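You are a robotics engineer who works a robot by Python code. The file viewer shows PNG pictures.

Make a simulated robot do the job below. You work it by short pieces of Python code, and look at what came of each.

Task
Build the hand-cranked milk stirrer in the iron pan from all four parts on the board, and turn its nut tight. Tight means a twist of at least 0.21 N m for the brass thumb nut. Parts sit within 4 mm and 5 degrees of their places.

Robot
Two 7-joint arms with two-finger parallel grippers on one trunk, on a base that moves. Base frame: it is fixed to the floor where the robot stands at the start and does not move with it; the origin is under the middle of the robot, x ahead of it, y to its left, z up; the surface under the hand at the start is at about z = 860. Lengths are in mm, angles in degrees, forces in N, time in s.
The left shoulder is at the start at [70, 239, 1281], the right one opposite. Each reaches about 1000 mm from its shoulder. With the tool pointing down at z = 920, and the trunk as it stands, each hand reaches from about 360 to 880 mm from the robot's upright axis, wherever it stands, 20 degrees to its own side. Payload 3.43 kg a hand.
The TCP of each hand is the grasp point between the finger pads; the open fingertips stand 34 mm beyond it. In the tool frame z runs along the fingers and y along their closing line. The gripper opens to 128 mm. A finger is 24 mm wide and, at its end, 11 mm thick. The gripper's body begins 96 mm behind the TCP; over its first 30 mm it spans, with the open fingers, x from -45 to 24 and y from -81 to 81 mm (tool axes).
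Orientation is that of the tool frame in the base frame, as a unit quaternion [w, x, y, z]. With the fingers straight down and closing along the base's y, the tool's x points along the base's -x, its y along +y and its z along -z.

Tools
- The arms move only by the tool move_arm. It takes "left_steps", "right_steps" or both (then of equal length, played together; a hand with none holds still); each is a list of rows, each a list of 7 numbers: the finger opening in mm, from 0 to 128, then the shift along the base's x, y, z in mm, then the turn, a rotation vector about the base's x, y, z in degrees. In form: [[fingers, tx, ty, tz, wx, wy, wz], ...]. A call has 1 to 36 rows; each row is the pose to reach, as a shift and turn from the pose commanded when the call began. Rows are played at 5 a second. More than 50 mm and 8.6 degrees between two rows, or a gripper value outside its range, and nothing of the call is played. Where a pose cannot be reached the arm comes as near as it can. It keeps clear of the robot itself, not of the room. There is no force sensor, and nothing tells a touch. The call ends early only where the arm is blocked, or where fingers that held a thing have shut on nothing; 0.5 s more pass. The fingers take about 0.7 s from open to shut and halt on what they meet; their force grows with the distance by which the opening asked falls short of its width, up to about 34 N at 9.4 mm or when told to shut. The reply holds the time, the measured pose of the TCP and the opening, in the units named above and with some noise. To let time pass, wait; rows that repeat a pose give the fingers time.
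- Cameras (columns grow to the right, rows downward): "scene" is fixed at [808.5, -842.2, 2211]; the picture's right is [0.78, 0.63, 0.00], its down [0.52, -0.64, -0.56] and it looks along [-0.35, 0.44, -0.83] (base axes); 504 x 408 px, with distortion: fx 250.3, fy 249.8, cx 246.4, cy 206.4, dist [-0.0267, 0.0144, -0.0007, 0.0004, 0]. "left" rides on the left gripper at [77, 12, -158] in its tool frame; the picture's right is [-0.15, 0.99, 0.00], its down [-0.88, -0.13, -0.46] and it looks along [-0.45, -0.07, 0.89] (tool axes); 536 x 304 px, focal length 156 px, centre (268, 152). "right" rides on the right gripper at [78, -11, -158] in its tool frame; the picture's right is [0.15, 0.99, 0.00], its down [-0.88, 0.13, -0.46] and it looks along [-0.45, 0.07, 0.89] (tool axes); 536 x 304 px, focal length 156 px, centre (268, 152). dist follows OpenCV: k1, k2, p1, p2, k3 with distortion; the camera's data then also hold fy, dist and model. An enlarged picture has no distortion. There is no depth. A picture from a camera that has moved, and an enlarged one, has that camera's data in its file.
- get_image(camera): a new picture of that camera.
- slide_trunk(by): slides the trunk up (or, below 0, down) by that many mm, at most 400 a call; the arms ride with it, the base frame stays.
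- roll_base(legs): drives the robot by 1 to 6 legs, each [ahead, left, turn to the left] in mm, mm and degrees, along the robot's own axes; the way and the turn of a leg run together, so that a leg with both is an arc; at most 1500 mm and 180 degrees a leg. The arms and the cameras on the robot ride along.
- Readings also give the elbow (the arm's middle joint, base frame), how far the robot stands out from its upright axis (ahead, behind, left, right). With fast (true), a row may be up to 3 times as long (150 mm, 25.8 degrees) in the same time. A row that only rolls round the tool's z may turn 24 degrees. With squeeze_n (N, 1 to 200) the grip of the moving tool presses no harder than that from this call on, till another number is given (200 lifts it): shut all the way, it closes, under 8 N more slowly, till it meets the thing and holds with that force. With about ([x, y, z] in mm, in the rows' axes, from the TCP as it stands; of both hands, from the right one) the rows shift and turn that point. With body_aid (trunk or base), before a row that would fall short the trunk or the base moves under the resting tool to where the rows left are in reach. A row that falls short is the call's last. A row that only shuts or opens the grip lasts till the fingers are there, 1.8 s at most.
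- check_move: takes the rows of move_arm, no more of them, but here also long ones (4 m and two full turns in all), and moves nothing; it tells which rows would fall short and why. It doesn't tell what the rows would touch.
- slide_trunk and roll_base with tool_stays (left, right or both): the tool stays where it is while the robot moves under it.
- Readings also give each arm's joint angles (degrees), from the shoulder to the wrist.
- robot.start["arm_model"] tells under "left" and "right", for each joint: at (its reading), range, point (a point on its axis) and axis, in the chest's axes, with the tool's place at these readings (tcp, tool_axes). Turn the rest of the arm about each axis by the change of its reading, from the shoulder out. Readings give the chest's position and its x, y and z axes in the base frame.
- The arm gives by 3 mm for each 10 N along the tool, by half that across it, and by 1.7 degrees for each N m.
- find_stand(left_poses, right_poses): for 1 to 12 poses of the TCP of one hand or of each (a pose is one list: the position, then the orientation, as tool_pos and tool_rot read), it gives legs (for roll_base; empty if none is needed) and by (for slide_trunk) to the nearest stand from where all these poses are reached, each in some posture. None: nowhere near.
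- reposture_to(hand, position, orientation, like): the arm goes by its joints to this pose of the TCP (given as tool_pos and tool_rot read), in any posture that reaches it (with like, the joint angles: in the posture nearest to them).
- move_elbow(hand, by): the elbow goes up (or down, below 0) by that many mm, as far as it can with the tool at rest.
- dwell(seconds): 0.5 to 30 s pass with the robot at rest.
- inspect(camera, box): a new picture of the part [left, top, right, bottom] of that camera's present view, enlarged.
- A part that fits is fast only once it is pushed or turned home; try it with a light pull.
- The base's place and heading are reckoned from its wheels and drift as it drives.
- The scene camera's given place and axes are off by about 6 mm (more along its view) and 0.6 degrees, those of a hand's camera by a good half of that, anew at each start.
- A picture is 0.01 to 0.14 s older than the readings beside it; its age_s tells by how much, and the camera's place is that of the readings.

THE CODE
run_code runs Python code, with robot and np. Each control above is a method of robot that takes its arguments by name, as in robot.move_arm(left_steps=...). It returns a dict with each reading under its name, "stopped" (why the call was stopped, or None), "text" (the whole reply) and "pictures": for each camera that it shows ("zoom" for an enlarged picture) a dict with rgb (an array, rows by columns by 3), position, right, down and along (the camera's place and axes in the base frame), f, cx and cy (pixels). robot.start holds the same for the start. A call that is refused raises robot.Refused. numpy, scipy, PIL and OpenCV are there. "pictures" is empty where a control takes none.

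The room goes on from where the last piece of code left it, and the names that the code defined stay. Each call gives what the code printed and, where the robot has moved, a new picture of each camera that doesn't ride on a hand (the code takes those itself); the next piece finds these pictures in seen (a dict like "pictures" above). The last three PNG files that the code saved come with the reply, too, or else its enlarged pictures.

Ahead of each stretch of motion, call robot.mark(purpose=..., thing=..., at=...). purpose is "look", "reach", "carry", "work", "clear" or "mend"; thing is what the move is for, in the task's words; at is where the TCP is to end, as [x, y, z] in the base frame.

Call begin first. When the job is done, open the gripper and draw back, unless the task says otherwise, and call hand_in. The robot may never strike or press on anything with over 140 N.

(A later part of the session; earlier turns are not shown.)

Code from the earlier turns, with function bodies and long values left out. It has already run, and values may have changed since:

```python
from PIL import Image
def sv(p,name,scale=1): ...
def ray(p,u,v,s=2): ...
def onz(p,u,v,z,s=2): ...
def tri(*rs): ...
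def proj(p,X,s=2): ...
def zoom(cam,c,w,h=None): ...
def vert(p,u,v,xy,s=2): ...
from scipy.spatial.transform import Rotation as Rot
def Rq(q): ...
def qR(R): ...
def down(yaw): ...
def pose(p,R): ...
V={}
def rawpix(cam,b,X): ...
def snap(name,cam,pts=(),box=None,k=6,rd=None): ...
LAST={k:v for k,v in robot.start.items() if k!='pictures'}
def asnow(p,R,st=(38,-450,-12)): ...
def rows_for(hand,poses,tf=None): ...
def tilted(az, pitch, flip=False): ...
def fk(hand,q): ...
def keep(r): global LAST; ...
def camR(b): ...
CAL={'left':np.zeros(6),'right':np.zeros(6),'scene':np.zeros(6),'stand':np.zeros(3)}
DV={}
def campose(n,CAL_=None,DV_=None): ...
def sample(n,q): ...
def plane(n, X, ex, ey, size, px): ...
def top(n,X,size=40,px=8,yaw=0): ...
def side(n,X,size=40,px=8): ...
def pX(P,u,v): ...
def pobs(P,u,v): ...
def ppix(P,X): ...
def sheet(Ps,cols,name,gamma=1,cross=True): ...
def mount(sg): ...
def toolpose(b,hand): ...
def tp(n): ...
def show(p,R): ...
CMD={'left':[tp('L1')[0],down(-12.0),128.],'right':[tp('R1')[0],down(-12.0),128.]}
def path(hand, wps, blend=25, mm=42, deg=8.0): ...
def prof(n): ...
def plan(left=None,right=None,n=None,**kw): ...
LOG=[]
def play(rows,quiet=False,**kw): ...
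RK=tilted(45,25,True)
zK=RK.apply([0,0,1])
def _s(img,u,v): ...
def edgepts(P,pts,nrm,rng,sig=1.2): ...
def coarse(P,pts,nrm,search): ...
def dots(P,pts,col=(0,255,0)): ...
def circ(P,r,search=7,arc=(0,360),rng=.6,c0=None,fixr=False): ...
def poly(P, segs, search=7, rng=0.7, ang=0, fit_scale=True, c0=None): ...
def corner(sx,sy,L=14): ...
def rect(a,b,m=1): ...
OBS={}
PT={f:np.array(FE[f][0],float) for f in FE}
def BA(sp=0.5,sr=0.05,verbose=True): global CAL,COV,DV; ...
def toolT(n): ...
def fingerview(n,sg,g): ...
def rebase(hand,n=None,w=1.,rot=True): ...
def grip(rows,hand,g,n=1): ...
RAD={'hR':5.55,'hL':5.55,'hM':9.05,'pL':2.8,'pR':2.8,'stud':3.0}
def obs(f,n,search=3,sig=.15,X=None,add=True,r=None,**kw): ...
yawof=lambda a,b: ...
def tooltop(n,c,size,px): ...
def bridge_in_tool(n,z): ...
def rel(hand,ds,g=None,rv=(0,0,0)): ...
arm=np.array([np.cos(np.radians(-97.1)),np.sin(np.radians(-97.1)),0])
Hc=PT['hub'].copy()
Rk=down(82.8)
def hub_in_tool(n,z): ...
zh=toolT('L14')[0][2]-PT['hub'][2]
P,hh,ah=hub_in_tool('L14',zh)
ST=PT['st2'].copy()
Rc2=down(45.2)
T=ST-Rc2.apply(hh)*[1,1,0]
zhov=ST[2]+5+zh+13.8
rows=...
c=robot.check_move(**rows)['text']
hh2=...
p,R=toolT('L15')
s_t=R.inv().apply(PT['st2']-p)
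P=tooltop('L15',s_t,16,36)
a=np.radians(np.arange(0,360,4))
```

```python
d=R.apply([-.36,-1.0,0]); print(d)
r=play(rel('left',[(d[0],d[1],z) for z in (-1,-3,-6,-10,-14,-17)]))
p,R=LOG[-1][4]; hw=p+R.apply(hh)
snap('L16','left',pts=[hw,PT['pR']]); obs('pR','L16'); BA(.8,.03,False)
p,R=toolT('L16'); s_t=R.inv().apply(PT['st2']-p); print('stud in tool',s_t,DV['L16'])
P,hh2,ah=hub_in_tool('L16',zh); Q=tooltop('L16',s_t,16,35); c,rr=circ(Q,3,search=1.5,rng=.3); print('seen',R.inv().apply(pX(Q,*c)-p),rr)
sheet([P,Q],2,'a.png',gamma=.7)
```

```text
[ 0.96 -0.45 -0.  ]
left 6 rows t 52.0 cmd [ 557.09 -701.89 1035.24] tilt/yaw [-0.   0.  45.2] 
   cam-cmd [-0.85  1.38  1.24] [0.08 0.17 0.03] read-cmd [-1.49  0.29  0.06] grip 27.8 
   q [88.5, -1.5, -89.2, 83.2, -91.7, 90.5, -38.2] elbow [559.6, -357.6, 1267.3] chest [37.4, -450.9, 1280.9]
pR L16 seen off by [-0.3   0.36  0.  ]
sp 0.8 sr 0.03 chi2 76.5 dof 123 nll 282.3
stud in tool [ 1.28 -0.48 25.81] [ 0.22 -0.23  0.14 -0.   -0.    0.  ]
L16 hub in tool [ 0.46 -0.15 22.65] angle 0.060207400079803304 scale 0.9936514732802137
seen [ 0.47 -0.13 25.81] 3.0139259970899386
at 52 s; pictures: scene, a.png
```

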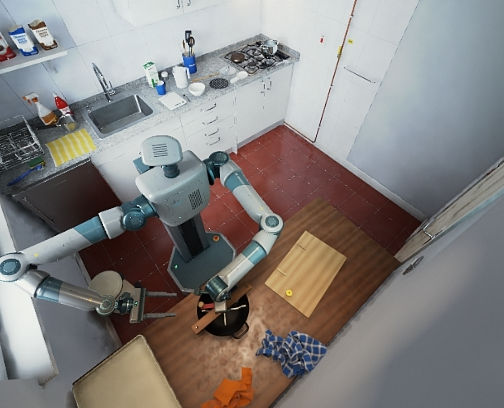

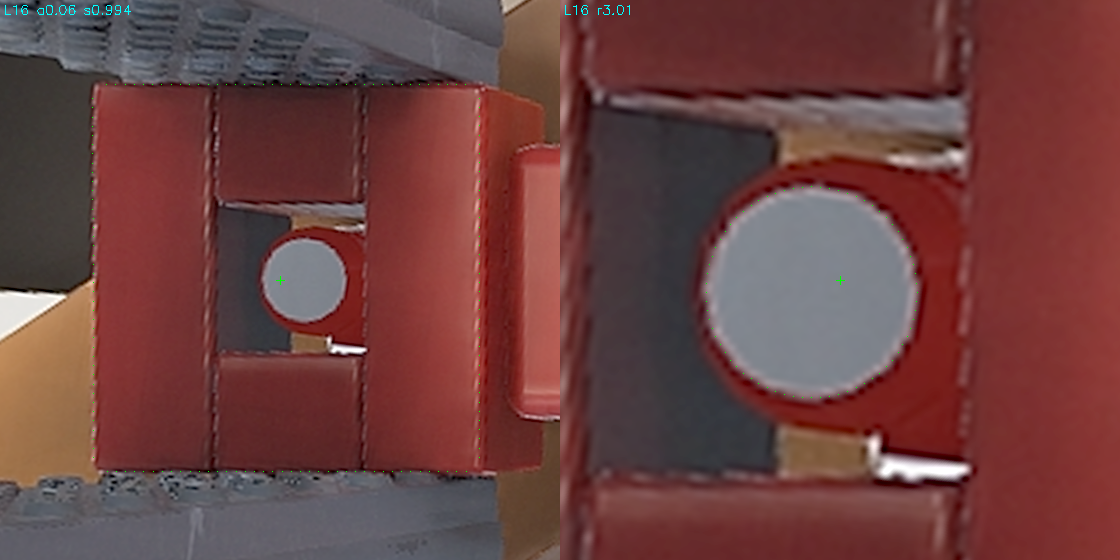

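```python
robot.mark(purpose='work',thing='crank of the milk stirrer',at=[557,-702,1017])
r=play(rel('left',[(0,0,z) for z in (-2.5,-5,-7,-9.5,-12.5,-15.5,-18.5,-21)]))
p,R=LOG[-1][4]; hw=p+R.apply(hh); print(hw)
snap('L17','left',pts=[hw,PT['pR'],p+R.apply([92.6,0,zh-40])]); snap('R17','right',pts=[PT['pL'],ST]); obs('pR','L17'); BA(.8,.03,False)
p,R=toolT('L17'); s_t=R.inv().apply(PT['st2']-p); print('stud in tool',s_t,DV['L17'])
P,hh2,ah=hub_in_tool('L17',zh)
sheet([P,tooltop('L17',[92.6,0,zh-40],40,14),side('R17',ST-[0,0,15],56,10)],3,'a.png',gamma=.7)
```

```text
left 8 rows t 53.8 cmd [ 557.09 -701.89 1014.24] tilt/yaw [-0.   0.  45.2] 
   cam-cmd [-0.96  1.98  4.71] [-0.05  0.01 -0.02] read-cmd [-2.09  1.09  4.26] grip 27.8 
   q [87.1, -1.5, -90.2, 83.0, -93.0, 89.3, -38.2] elbow [558.7, -359.5, 1263.0] chest [36.9, -450.5, 1281.0]
[ 555.84 -700.43  996.3 ]
pR L17 seen off by [0.06 0.55 0.  ]
sp 0.8 sr 0.03 chi2 76.8 dof 125 nll 286.4
stud in tool [ 1.31 -1.    8.32] [-0.08 -0.38  0.19 -0.    0.   -0.  ]
L17 hub in tool [ 0.52 -0.17 22.65] angle 0.17480550400253206 scale 0.9923026857581391
at 54 s; pictures: scene, a.png
```

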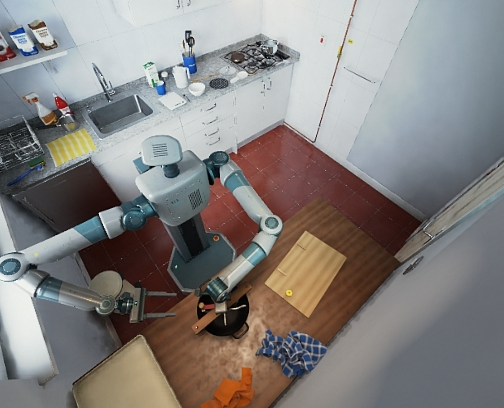

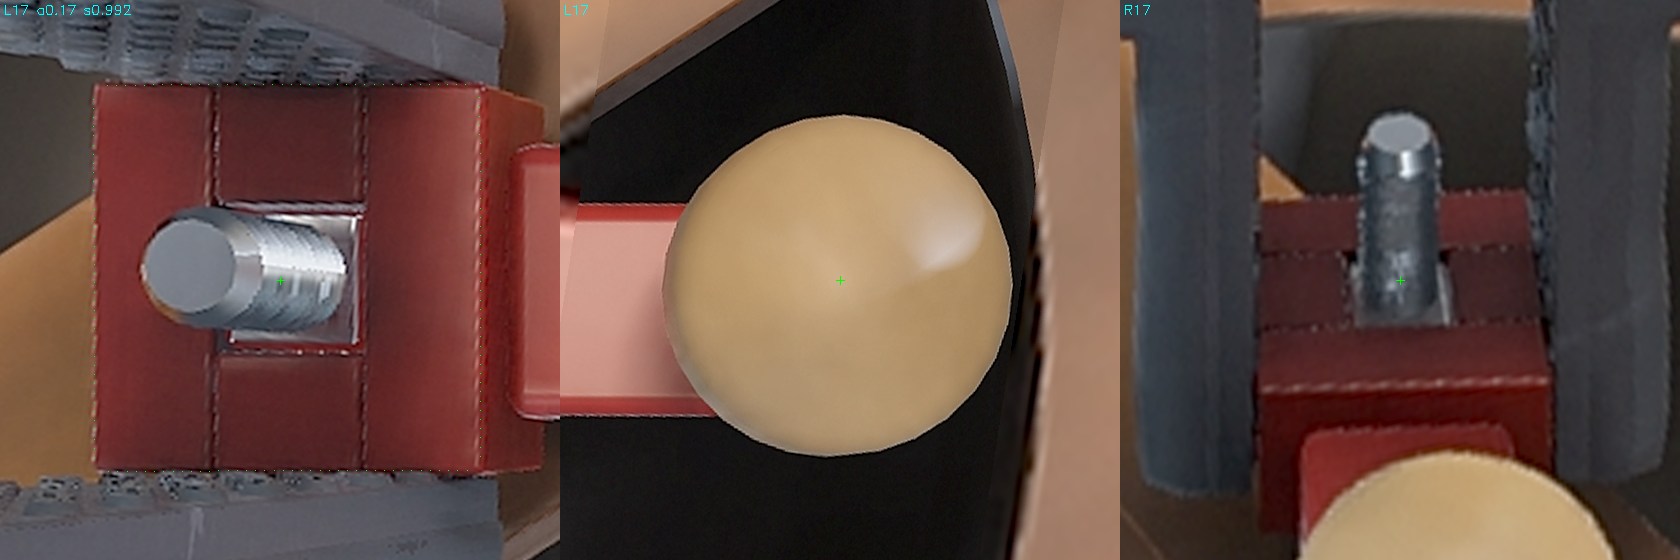

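```python
c0=CMD['left'][0].copy()
robot.mark(purpose='clear',thing='crank of the milk stirrer',at=[557,-702,1095])
CMD['left'][2]=48
rows=plan(left=[([c0[0],c0[1],1095],CMD['left'][1],56)],mm=35)
rows['left_steps']=[[36,0,0,2,0,0,0],[48,0,0,3.5,0,0,0]]+rows['left_steps']
r=play(rows)
N=PT['nut'].copy(); K=ST+92.6*np.array([-.7071,-.7071,0]); K[2]=1037
snap('L18','left',pts=[ST,PT['pR'],K]); snap('R18','right',pts=[PT['pL'],ST,N,K,K-[0,0,50]]); snap('S18','scene',pts=[PT['pR'],N])
RAD['st3']=3
Ps=[obs('st3','L18',X=ST),obs('st3','R18'),obs('pR','L18'),obs('pL','R18',sig=.2),obs('pR','S18',add=False)]
sheet(Ps,5,'a.png',cross=False); sheet([side(n,N-[0,0,9],50,8) for n in ('R18','R2','L5','L4')],4,'b.png',gamma=.8); sheet([side('R18',ST-[0,0,40],(80,140),5),top('L18',[525,-735,995],140,5)],2,'c.png')
```

```text
left 7 rows t 55.7 cmd [ 557.09 -701.89 1095.  ] tilt/yaw [-0.   0.  45.2] 
   cam-cmd [-0.06  0.02 -0.18] [0.23 0.06 0.05] read-cmd [-2.49  0.59  0.7 ] grip 57.1 
   q [93.0, -1.8, -86.0, 82.6, -87.5, 94.3, -38.3] elbow [556.4, -359.5, 1307.1] chest [37.3, -450.8, 1280.9]
st3 L18 seen off by [ 1.03 -0.48  0.  ]
st3 R18 seen off by [-0.37 -0.34  0.  ]
pR L18 seen off by [ 1.17 -0.61  0.  ]
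pL R18 seen off by [-0.4  -0.48  0.  ]
pR S18 seen off by [-0.21 -0.12  0.  ]
at 56 s; pictures: scene, a.png, b.png, c.png
```

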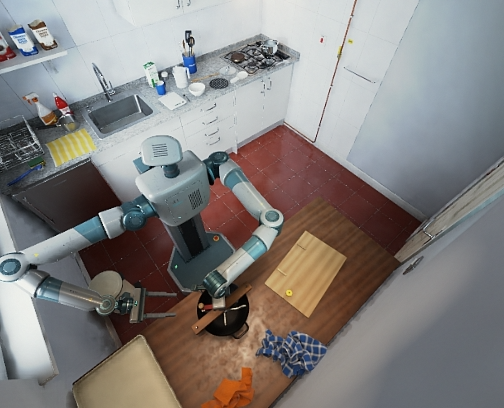

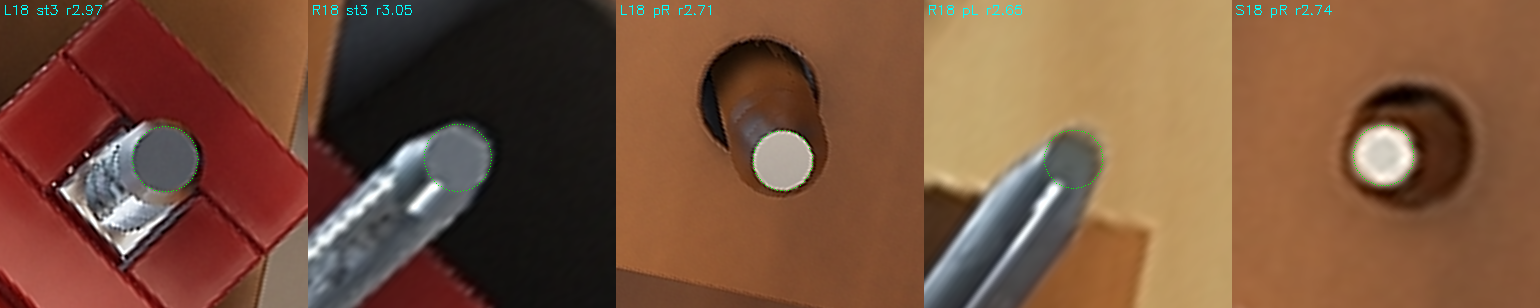

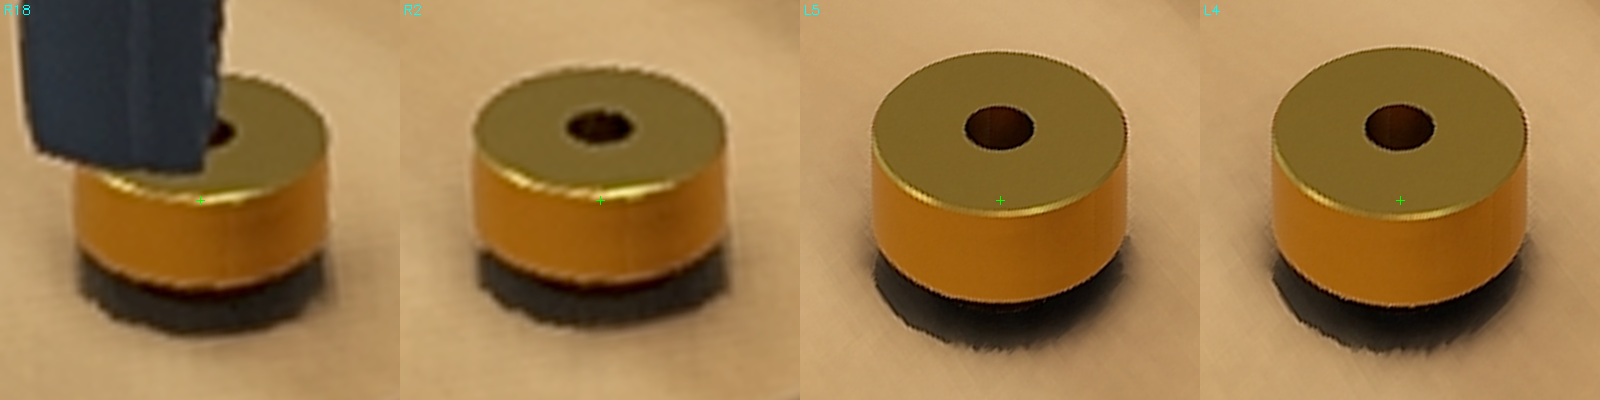

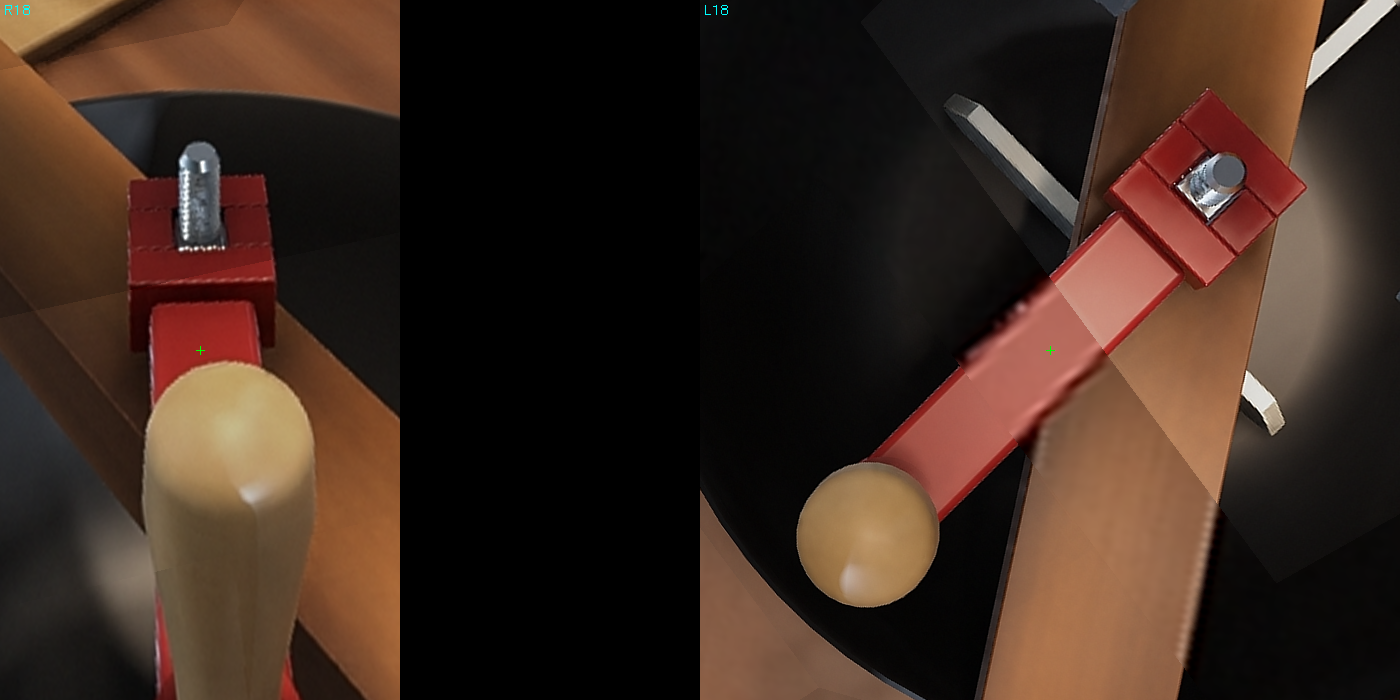

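```python
BA(.8,.03,False); ST=PT['st3'].copy(); N=PT['nut'].copy(); print(ST,N,DV['L18'],DV['R18'])
rebase('left','L18',.8); Rn=down(145)
robot.mark(purpose='reach',thing='brass thumb nut',at=[float(N[0]),float(N[1]),907])
rows=plan(left=[([660,-565,1085],down(95),56),([N[0],N[1],1010],Rn,56),([N[0],N[1],940],Rn,56)],blend=16)
c=robot.check_move(**rows)['text']; print(c)
if c.startswith('every'):
    r=play(rows)
    snap('L19','left',pts=[N,PT['pL']]); 
    sheet([obs('nut','L19')],2,'b.png'); sv(V['L19']['base'],'c.png',2)
    for y in (235,242,248): print(y,robot.check_move(**plan(left=[([N[0],N[1],1040],Rn,0),([ST[0],ST[1],1085],down(y),0),([ST[0],ST[1],1050],down(y),0)]))['text'])
```

```text
sp 0.8 sr 0.03 chi2 79.1 dof 130 nll 300.9
[ 555.76 -702.03 1010.77] [ 765.6  -428.98  886.56] [-0.95  0.4  -0.3   0.    0.01 -0.  ] [ 0.08  0.09  0.18  0.   -0.   -0.  ]
every row is in reach
left 17 rows t 59.6 cmd [ 765.6  -428.98  940.  ] tilt/yaw [ -0.   0. 145.] 
   cam-cmd [0.35 1.04 2.16] [-0.09 -0.16 -0.15] read-cmd [-0.5   1.58  1.8 ] grip 57.1 
   q [81.2, 26.7, -90.4, 75.0, -96.8, 83.4, 25.5] elbow [572.1, -145.3, 1220.1] chest [36.9, -448.2, 1281.6]
nut L19 seen off by [-0.11  0.35  0.  ]
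235 every row is in reach
242 every row is in reach
248 every row is in reach
at 60 s; pictures: scene, b.png, c.png
```

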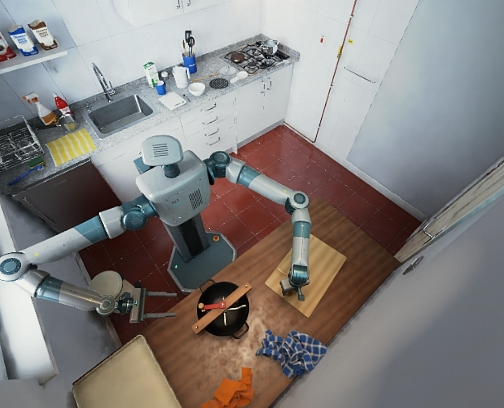

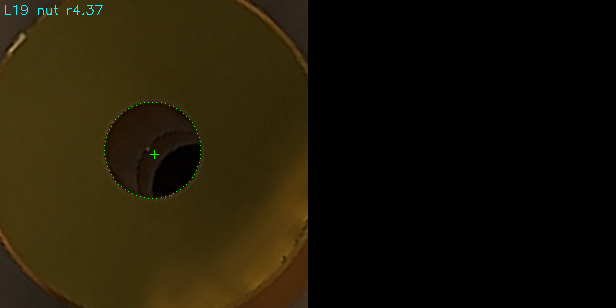

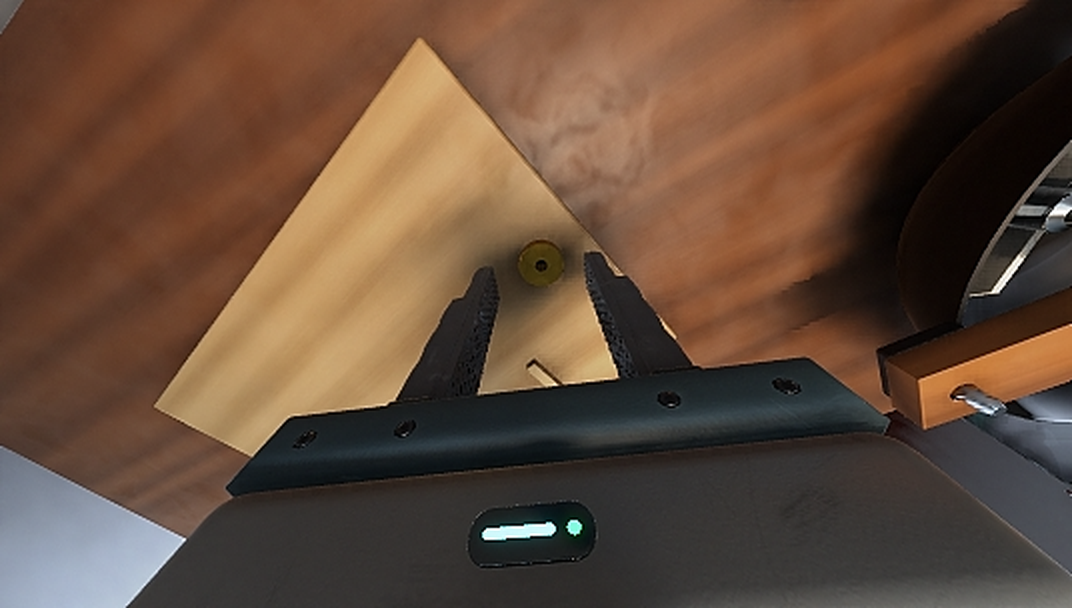

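```python
Pp=obs('pL','L19',sig=.2); BA(.8,.03,False); N=PT['nut'].copy(); print(CAL['left'],N,DV['L19'],show(*toolT('L19')))
rebase('left','L19',.85)
r=play(grip(plan(left=[([N[0],N[1],N[2]+20.8],Rn,46)],mm=14),'left',0))
snap('L20','left',pts=[N,PT['pL']])
def nut_in_tool(n,z):
    p,R=toolT(n); P=tooltop(n,[0,0,z],40,14); c,rr=circ(P,4.36,search=3,rng=.4); h=R.inv().apply(pX(P,*c)-p)
    print(n,'nut in tool',h,'r',rr); return P,h
zn=toolT('L20')[0][2]-N[2]; P,hn=nut_in_tool('L20',zn); sheet([P,Pp,obs('pL','L20',add=False)],3,'a.png',gamma=.7)
```

```text
pL L19 seen off by [-0.48 -0.07  0.  ]
sp 0.8 sr 0.03 chi2 79.6 dof 134 nll 307.3
[-2.72  1.55  4.07  0.5  -0.06  0.18] [ 765.58 -428.94  886.58] [-0.   -0.16 -0.26 -0.   -0.   -0.01] [ 765.96 -428.11  941.9 ] tilt/yaw [ -0.09  -0.16 144.85]
left 6 rows t 61.4 cmd [ 765.58 -428.94  907.38] tilt/yaw [ -0.   0. 145.] 
   cam-cmd [ 0.85 -0.53 -0.22] [0.18 0.19 0.13] read-cmd [ 0.82  0.04 -1.58] grip 30.6 
   q [78.6, 25.5, -91.2, 72.5, -98.2, 81.2, 24.9] elbow [567.0, -159.6, 1200.7] chest [36.9, -448.2, 1281.6]
L20 nut in tool [-0.47 -0.09 20.58] r 4.3651483272320695
pL L20 seen off by [-3.  3.  0.]
at 61 s; pictures: scene, a.png
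```

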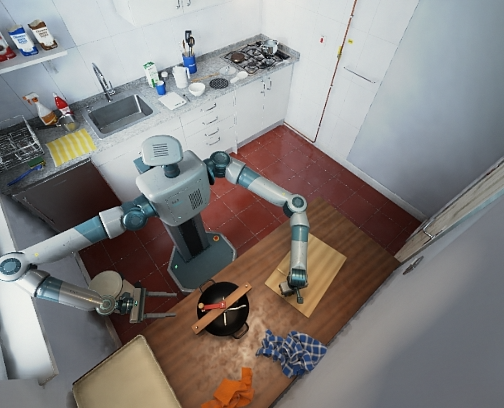

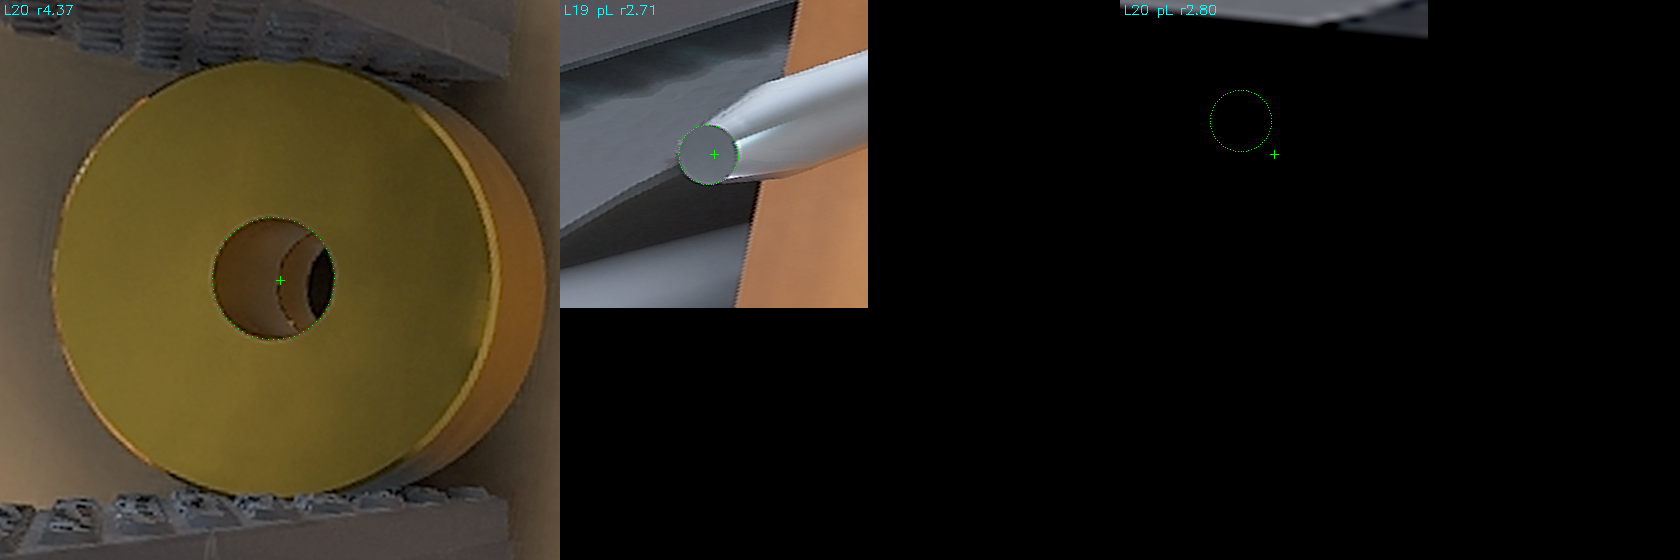

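```python
P=top('L18',[K[0],K[1],1033],50,8); c,rr=circ(P,12,search=6); K=pX(P,*c); print('knob',K,rr,np.linalg.norm((K-ST)[:2]))
ST=PT['st3'].copy(); R2_=down(245); T=ST-R2_.apply(hn)*[1,1,0]; zhov=ST[2]+10+zn+18
rebase('right','R18',1.); CMD['left'][0]=CMD['left'][0]+[-.2,-.6,-1]
TK=K+[0,0,-2]-14*zK
robot.mark(purpose='carry',thing='brass thumb nut',at=[float(T[0]),float(T[1]),1045])
rows=plan(left=[([N[0],N[1],1005],down(155),0),([670,-555,1082],down(195),0),([T[0],T[1],1082],R2_,0),([T[0],T[1],zhov+2],R2_,0)],right=[(TK,RK,48)],blend=14)
a=list(rows['left_steps'][-1]); a[3]-=2; rows['left_steps'].append(a); rows['right_steps'].append(list(rows['right_steps'][-1]))
c=robot.check_move(**rows)['text']; print(c); print((np.array(rows['left_steps'])[:,1:4]+CMD['left'][0]))
if c.startswith('every'):
    r=play(rows)
    p,R=LOG[-2][4]; nw=p+R.apply(hn)
    snap('L21','left',pts=[nw,PT['pL'],ST-[0,0,16]]); snap('R21','right',pts=[PT['pL'],nw,ST,K,PT['pR']])
    P,hn2=nut_in_tool('L21',zn)
    sheet([P,side('R21',ST,70,8)],3,'a.png',gamma=.7)
    Image.fromarray(np.vstack([V['L21']['base']['rgb'],V['R21']['base']['rgb']])).resize((1072,1216),Image.LANCZOS).save('b.png')
    Ps=[obs('pL','L21',add=False),obs('pL','R21',add=False),obs('pR','R21',add=False),obs('st3','R21',add=False)]; sheet(Ps,4,'c.png')
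```

```text
knob [ 488.99 -768.33 1033.  ] 12.089245630403262 94.09349779050655
right hand would fall short: row 14, 15, 16, 17 (row 14: joint 1, 7 at its end (1 is at the shoulder); short by 8.0 mm and 0.0 degrees; another posture of the arm reaches the last pose; with body_aid the robot looks for a place from which the rows are in reach)
[[ 765.42 -429.44  922.94]
 [ 765.48 -429.24  956.07]
 [ 764.1  -430.93  997.29]
 [ 747.6  -452.66 1019.48]
 [ 728.75 -477.51 1034.67]
 [ 709.9  -502.38 1049.86]
 [ 691.05 -527.24 1065.04]
 [ 672.27 -551.95 1078.94]
 [ 654.12 -575.43 1081.99]
 [ 636.14 -598.57 1082.  ]
 [ 618.15 -621.7  1082.  ]
 [ 600.17 -644.83 1082.  ]
 [ 582.19 -667.97 1082.  ]
 [ 566.   -688.79 1081.68]
 [ 557.01 -700.35 1070.89]
 [ 556.02 -701.63 1061.37]
 [ 556.02 -701.63 1059.37]]
at 61 s; pictures: scene
```

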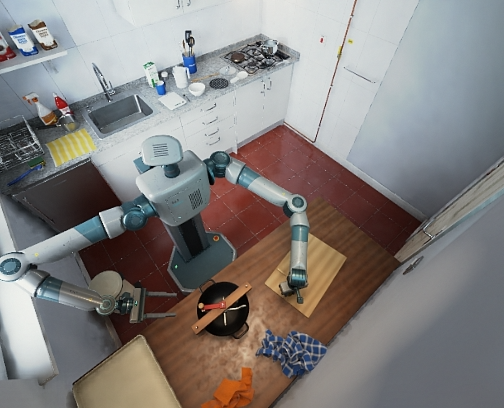

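```python
def lw(y): 
    R=down(y); return [([N[0],N[1],1005],down(155),0),([670,-555,1082],down(195),0),([T[0],T[1],1082],R,0),([T[0],T[1],zhov],R,0)]
print('right only',robot.check_move(**plan(right=[(TK,RK,48)]))['text'])
print('right only slow',robot.check_move(**plan(right=[(TK,RK,48)],n=16))['text'])
print('left only',robot.check_move(**plan(left=lw(245),blend=14))['text'])
for y in (225,235,240,245):
    for az,pt in ((45,25),(45,15),(55,25),(35,25)):
        R=tilted(az,pt,True); print(y,az,pt,robot.check_move(**plan(left=lw(y),right=[(K+[0,0,-2]-14*R.apply([0,0,1]),R,48)],blend=14))['text'][:150])
```

```text
right only every row is in reach
right only slow right hand would fall short: row 14, 15, 16 (row 14: joint 1, 7 at its end (1 is at the shoulder); short by 8.0 mm and 0.0 degrees; another posture of the arm reaches the last pose; with body_aid the robot looks for a place from which the rows are in reach)
left only every row is in reach
225 45 25 every row is in reach
225 45 15 every row is in reach
225 55 25 every row is in reach
225 35 25 every row is in reach
235 45 25 every row is in reach
235 45 15 every row is in reach
235 55 25 every row is in reach
235 35 25 every row is in reach
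240 45 25 right hand would fall short: row 14, 15, 16 (row 14: joint 1, 7 at its end (1 is at the shoulder); short by 8.0 mm and 0.0 degrees; another posture of
240 45 15 every row is in reach
240 55 25 every row is in reach
240 35 25 every row is in reach
245 45 25 right hand would fall short: row 14, 15, 16 (row 14: joint 1, 7 at its end (1 is at the shoulder); short by 8.0 mm and 0.0 degrees; another posture of
245 45 15 every row is in reach
245 55 25 every row is in reach
245 35 25 every row is in reach
at 61 s; pictures: scene
```

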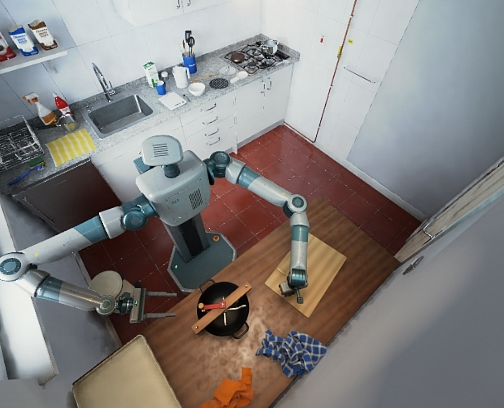

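```python
def iksim(hand,rows):
    q=np.array(LAST[hand+'_joint angles'],float); C=Rot.from_matrix(np.array(LAST['chest axes']).T); p0,R0_,_=fk(hand,q); out=[]
    for a in rows:
        pt=p0+C.inv().apply(a[1:4]); Rt=Rot.from_rotvec(C.inv().apply(a[4:]),degrees=True)*R0_
        for it in range(6):
            def e(q): p,R,_=fk(hand,q); return np.r_[(p-pt)/5,(R*Rt.inv()).as_rotvec(degrees=True)]
            e0=e(q); J=np.array([(e(q+np.eye(7)[i]*.01)-e0)/.01 for i in range(7)]).T; q=q-np.linalg.pinv(J)@e0
        out.append(q.copy())
    return np.array(out)
for az,pt in ((45,25),(55,25),(62,25),(62,18),(68,22)):
    R=tilted(az,pt,True); rw=plan(right=[(K+[0,0,-2]-14*R.apply([0,0,1]),R,48)],n=16); print(az,pt,robot.check_move(**rw)['text'][:60]); print(iksim('right',rw['right_steps'])[[4,9,15]])
```

```text
45 25 right hand would fall short: row 14, 15, 16 (row 14: joint 1
[[  4.98  96.4  -30.4  133.37 -26.27  12.09 -82.65]
 [-58.26  98.08  30.76 132.66 -38.54   5.03 -70.39]
 [-75.89 105.23  45.43 131.01 -35.25  -1.94 -72.93]]
55 25 every row is in reach
[[  6.18  94.92 -29.9  131.37 -29.33  17.   -80.5 ]
 [  9.2   77.52 -22.73 128.26 -66.9   30.44 -46.65]
 [ 18.64  67.66 -28.95 124.36 -74.81  37.98 -42.44]]
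62 25 every row is in reach
[[  7.14  93.73 -29.55 129.97 -31.2   20.49 -79.26]
 [ 14.12  76.61 -26.3  125.15 -59.96  35.53 -54.61]
 [ 23.22  66.26 -31.55 119.55 -65.59  44.98 -53.11]]
62 18 every row is in reach
[[ 14.17  93.08 -37.54 129.35 -25.08  20.71 -86.1 ]
 [ 18.5   79.28 -35.78 123.72 -44.88  29.99 -70.44]
 [ 24.52  68.98 -38.85 117.29 -49.67  37.8  -69.82]]
68 22 every row is in reach
[[ 10.83  92.41 -32.54 128.49 -30.11  23.51 -81.14]
 [ 18.61  76.3  -31.32 121.83 -51.17  38.4  -64.6 ]
 [ 26.78  65.32 -35.4  114.38 -55.41  49.35 -64.98]]
at 61 s; pictures: scene
```

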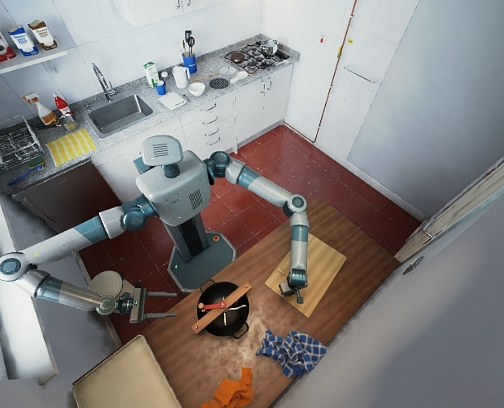

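```python
RK=tilted(60,20,True); zK=RK.apply([0,0,1]); TK=K+[0,0,-2]-14*zK
robot.mark(purpose='carry',thing='brass thumb nut',at=[float(T[0]),float(T[1]),1045])
w=lw(245); w[-1][0][2]+=2
rows=plan(left=w,right=[(TK,RK,50)],blend=14)
a=list(rows['left_steps'][-1]); a[3]-=2; rows['left_steps'].append(a); rows['right_steps'].append(list(rows['right_steps'][-1]))
c=robot.check_move(**rows)['text']; print(c)
if c.startswith('every'):
    r=play(rows)
    p,R=LOG[-2][4]; nw=p+R.apply(hn)
    snap('L21','left',pts=[nw,PT['pL'],ST-[0,0,16]]); snap('R21','right',pts=[PT['pL'],nw,ST,K,PT['pR']])
    P,hn2=nut_in_tool('L21',zn)
    sheet([P,side('R21',ST,70,8)],2,'a.png',gamma=.7)
    Image.fromarray(np.vstack([V['L21']['base']['rgb'],V['R21']['base']['rgb']])).resize((1072,1216),Image.LANCZOS).save('b.png')
    Ps=[obs('pL','L21',add=False),obs('pL','R21',add=False),obs('pR','R21',add=False),obs('st3','R21',add=False)]; sheet(Ps,4,'c.png')
```

```text
every row is in reach
left 17 rows t 66.0 cmd [ 556.02 -701.63 1059.37] tilt/yaw [  -0.    0. -115.] 
   cam-cmd [ 0.25 -0.93 -0.39] [ 0.1   0.13 -0.07] read-cmd [ 0.28 -0.17  0.23] grip 30.6 
   q [90.2, -1.8, -87.7, 83.0, -90.2, 92.4, 161.7] elbow [560.3, -359.6, 1284.2] chest [36.5, -449.8, 1280.1]
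right 17 rows t 66.0 cmd [ 482.41 -779.72 1035.79] tilt/yaw [  67.2   -28.02 -101.17] 
   cam-cmd [ 0.78  1.02 -0.97] [ 0.14 -0.03 -0.12] read-cmd [ 1.69  2.62 -1.99] grip 51.1 
   q [23.0, 69.1, -36.8, 119.6, -56.3, 36.3, -62.5] elbow [58.5, -1100.4, 1132.2] chest [36.5, -449.8, 1280.1]
L21 nut in tool [-0.47 -0.08 20.58] r 4.359093539542551
pL L21 seen off by [ 0.09 -1.27  0.  ]
pL R21 seen off by [0.3  1.33 0.  ]
pR R21 seen off by [-0.7  -0.23  0.  ]
st3 R21 seen off by [0.45 1.4  0.  ]
at 66 s; pictures: scene, a.png, b.png, c.png
```

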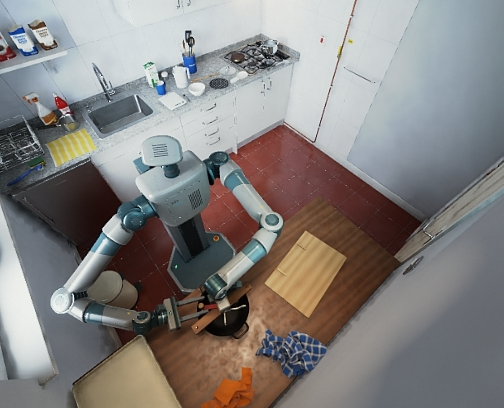

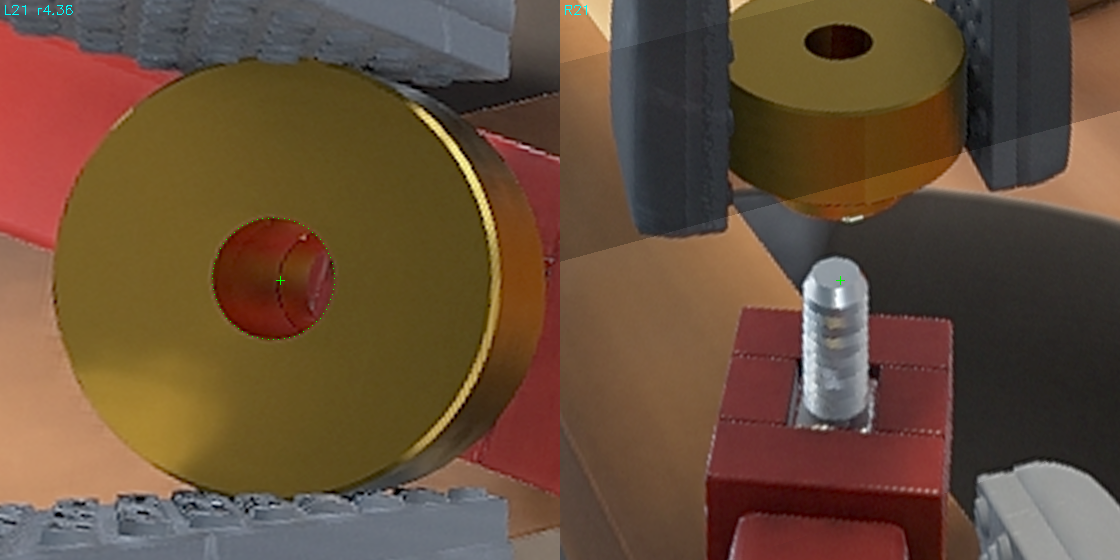

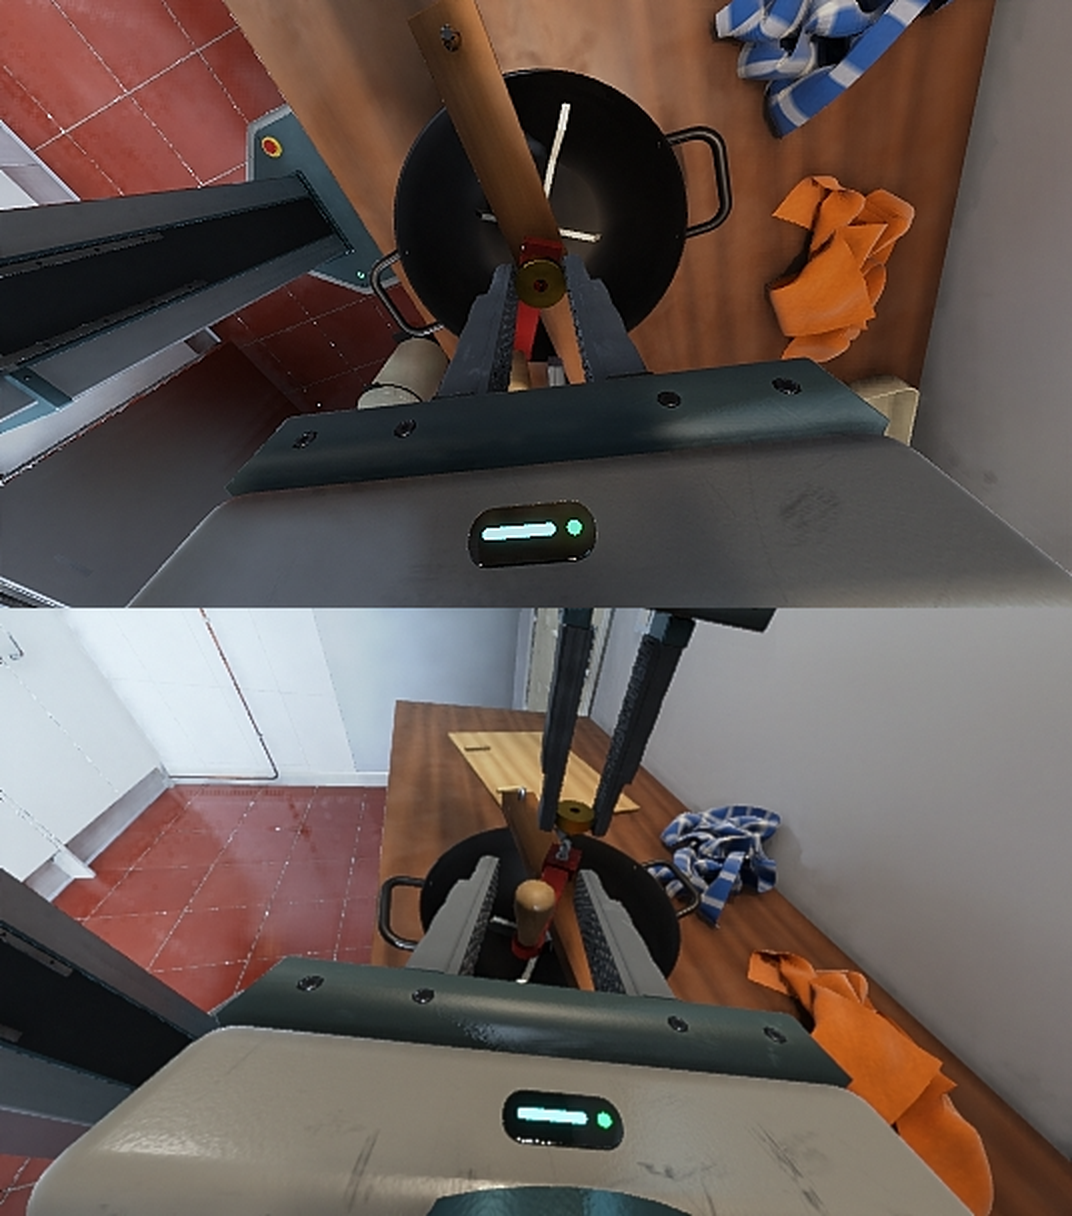

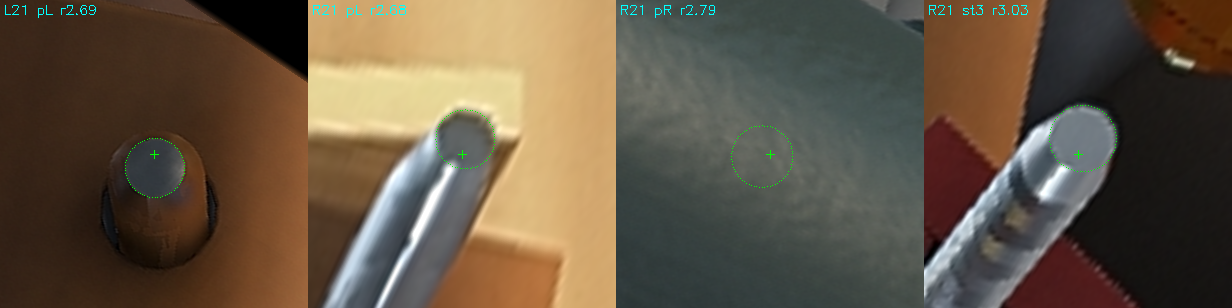

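```python
RAD['n21']=4.36
Ps=[obs('pL','L21',sig=.2),obs('pL','R21',sig=.25),obs('st3','R21',sig=.1),obs('n21','L21',X=nw,sig=.1),obs('n21','R21',sig=.1)]
H0=ST-[0,0,15.6]; PT['hub2']=H0.copy(); Hs=[]
for n,segs in (('L18',rect(13.85,13.85)),('R21',rect(13.85,13.85)),('L21',[((13.85,-12),(13.85,12)),((6,-13.85),(13,-13.85)),((6,13.85),(13,13.85))])):
    P=top(n,H0,44,11); c,a,s=poly(P,segs,ang=45.3,search=2.5,fit_scale=False,rng=.5); OBS['hub2',n]=(pobs(P,*c),.15); Hs.append(P)
BA(.8,.03,False); print(PT['n21'],PT['st3'],PT['hub2'],'need',PT['st3']-PT['n21'],DV['L21'],DV['R21'])
p,R=toolT('L21'); print('nut in tool',R.inv().apply(PT['n21']-p),show(p,R)); p,R=toolT('R21'); print('knob in right tool',R.inv().apply(K-p))
sheet(Hs,3,'a.png',gamma=.7); sheet(Ps[3:]+[plane('R21',K,R.apply([0,1,0]),-np.array([.5,.866,0]),(80,40),7.7)],3,'b.png')
```

```text
pL L21 seen off by [ 0.09 -1.27  0.  ]
pL R21 seen off by [0.3  1.33 0.  ]
st3 R21 seen off by [0.45 1.4  0.  ]
n21 L21 seen off by [0.01 0.   0.  ]
n21 R21 seen off by [2.26 4.2  0.  ]
sp 0.8 sr 0.03 chi2 108.3 dof 144 nll 346.7
[ 555.56 -702.68 1040.13] [ 556.64 -700.91 1009.91] [ 556.8  -700.48  993.12] need [  1.08   1.77 -30.22] [-0.25  0.41  1.68  0.    0.   -0.01] [-0.12 -0.8  -0.3   0.   -0.   -0.  ]
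nut in tool [-0.7  -0.1  20.52] [ 555.99 -702.13 1060.65] tilt/yaw [   0.11    0.13 -115.09]
knob in right tool [ 2.86 -0.5  12.39]
at 66 s; pictures: a.png, b.png
```

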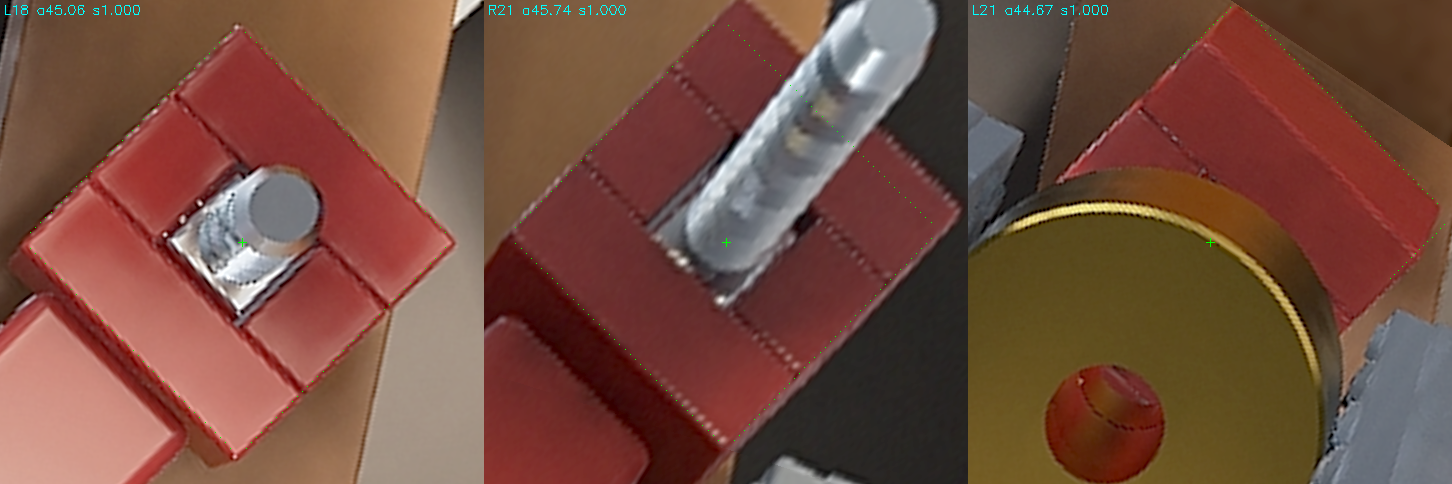

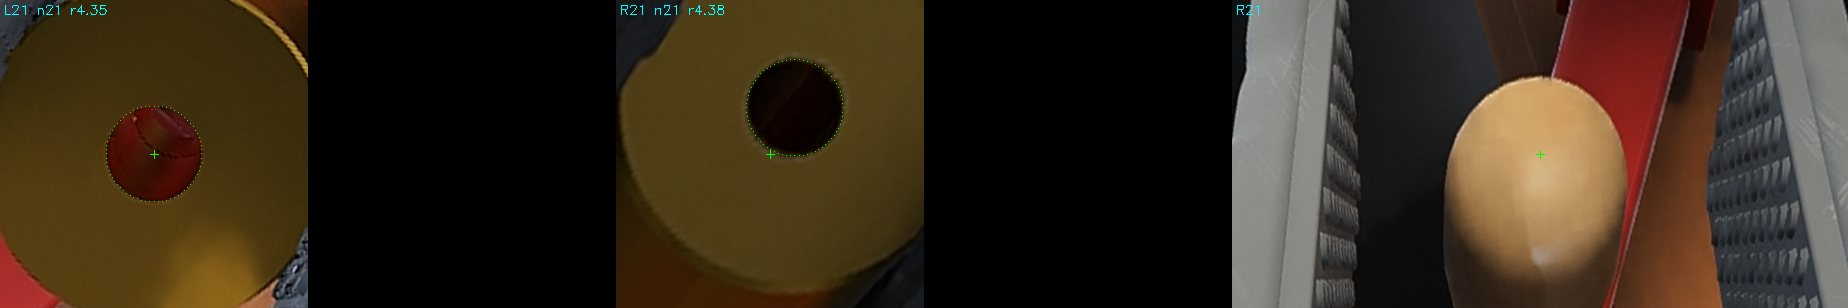

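```python
for n in ('L18','R21','L21'): del OBS['hub2',n]
for f,i,uv in (('cA',0,(240,26)),('cA',2,(239,42)),('cB',0,(455,243)),('cB',1,(477,207)),('cB',2,(450,256)),('cC',0,(235,458)),('cC',1,(245,447)),('cD',0,(24,243)),('cD',1,(27,234))):
    P=Hs[i]; OBS[f,P['n']]=(pobs(P,*uv),.25); PT.setdefault(f,pX(P,*uv))
BA(.8,.03,False); print(PT['n21'],PT['st3'],'need',PT['st3']-PT['n21'],DV['L21'],DV['R21'],[PT[f] for f in('cA','cB','cC','cD')])
p,R=toolT('L21'); print('nut in tool',R.inv().apply(PT['n21']-p),show(p,R),CAL)
```

```text
sp 0.8 sr 0.03 chi2 87.0 dof 147 nll 346.3
[ 555.97 -702.04 1039.87] [ 555.71 -701.94 1010.98] need [ -0.27   0.1  -28.89] [-0.08  0.61  0.81  0.01  0.    0.  ] [ 0.04 -0.45 -0.41 -0.   -0.   -0.01] [array([ 555.37, -682.84,  996.92]), array([ 574.61, -702.3 ,  997.3 ]), array([ 555.29, -721.78,  995.46]), array([ 536.04, -702.04,  994.98])]
nut in tool [-0.21 -0.09 19.91] [ 556.19 -701.93 1059.78] tilt/yaw [   0.11    0.13 -115.07] {'left': array([-2.79,  1.6 ,  3.75,  0.5 , -0.06,  0.18]), 'right': array([-0.68,  1.89,  1.66,  0.05,  0.02, -0.02]), 'scene': array([-0.4 ,  1.  , -3.33, -0.02,  0.16,  0.19]), 'stand': array([ 2.38,  4.  , -0.36])}
at 66 s; pictures: none, as the robot has not moved
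```

```python
ST=PT['st3'].copy(); rebase('left','L21',1.,rot=False)
rows=rel('left',[(-.25,0,z) for z in (-3,-6.5,-9,-11,-13,-15)])
rows.update(rel('right',[(0,0,0)]*6)); 
for a,g in zip(rows['right_steps'],(44,38,32,28,28,28)): a[0]=float(g)
r=play(rows)
def look(k,extra=True):
    l,rn=f'L{k}',f'R{k}'; snap(l,'left'); p,R=tp(l); nw=p+R.apply(hn)
    snap(l,'left',pts=[nw]); snap(rn,'right',pts=[PT['pL'],nw-[0,0,8],ST-[0,0,22],K])
    # fix the right view's height and side offset on the left pin
    Pp=top(rn,PT['pL'],28,11); DV[rn]=np.r_[campose('R21')[0]-campose(rn,None,{})[0],(Rot.from_matrix(campose('R21')[1])*Rot.from_matrix(campose(rn,None,{})[1]).inv()).as_rotvec(degrees=True)]
    P,h=nut_in_tool(l,zn)
    A=[P,side(rn,ST,70,8),side(rn,PT['pL'],(35,70),8),side(rn,K,(60,100),5.6)]
    out=np.hstack([a.get('draw',a['rgb']) for a in A]); out=(255*(out/255.)**.7).astype('uint8'); x=0
    for a in A: out[280,x+a['W']//2-5:x+a['W']//2+6]=(0,255,0); out[275:286,x+a['W']//2]=(0,255,0); x+=a['W']
    Image.fromarray(out).save(f'look{k}.png'); print('nut top by hand',nw)
look(22)
```

```text
left 6 rows t 67.4 cmd [ 555.94 -701.93 1044.78] tilt/yaw [  -0.    0. -115.] 
   cam-cmd [-0.26  0.77 -0.49] [ 0.28  0.13 -0.23] read-cmd [-0.04  0.83  0.62] grip 30.6 
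   q [89.1, -1.7, -88.5, 83.1, -91.2, 91.5, 161.7] elbow [558.8, -360.0, 1277.3] chest [36.5, -449.8, 1280.1]
right 6 rows t 67.4 cmd [ 482.41 -779.72 1035.79] tilt/yaw [  67.2   -28.02 -101.17] 
   cam-cmd [ 0.91  1.91 -0.4 ] [-0.07 -0.3  -0.07] read-cmd [1.59 1.22 0.31] grip 28.0 
   q [23.1, 69.2, -36.7, 119.7, -56.5, 36.2, -62.5] elbow [57.8, -1100.0, 1137.5] chest [36.5, -449.8, 1280.1]
L22 nut in tool [-0.46 -0.16 20.58] r 4.38172237012297
nut top by hand [ 555.35 -701.45 1023.71]
at 67 s; pictures: scene, look22.png
```

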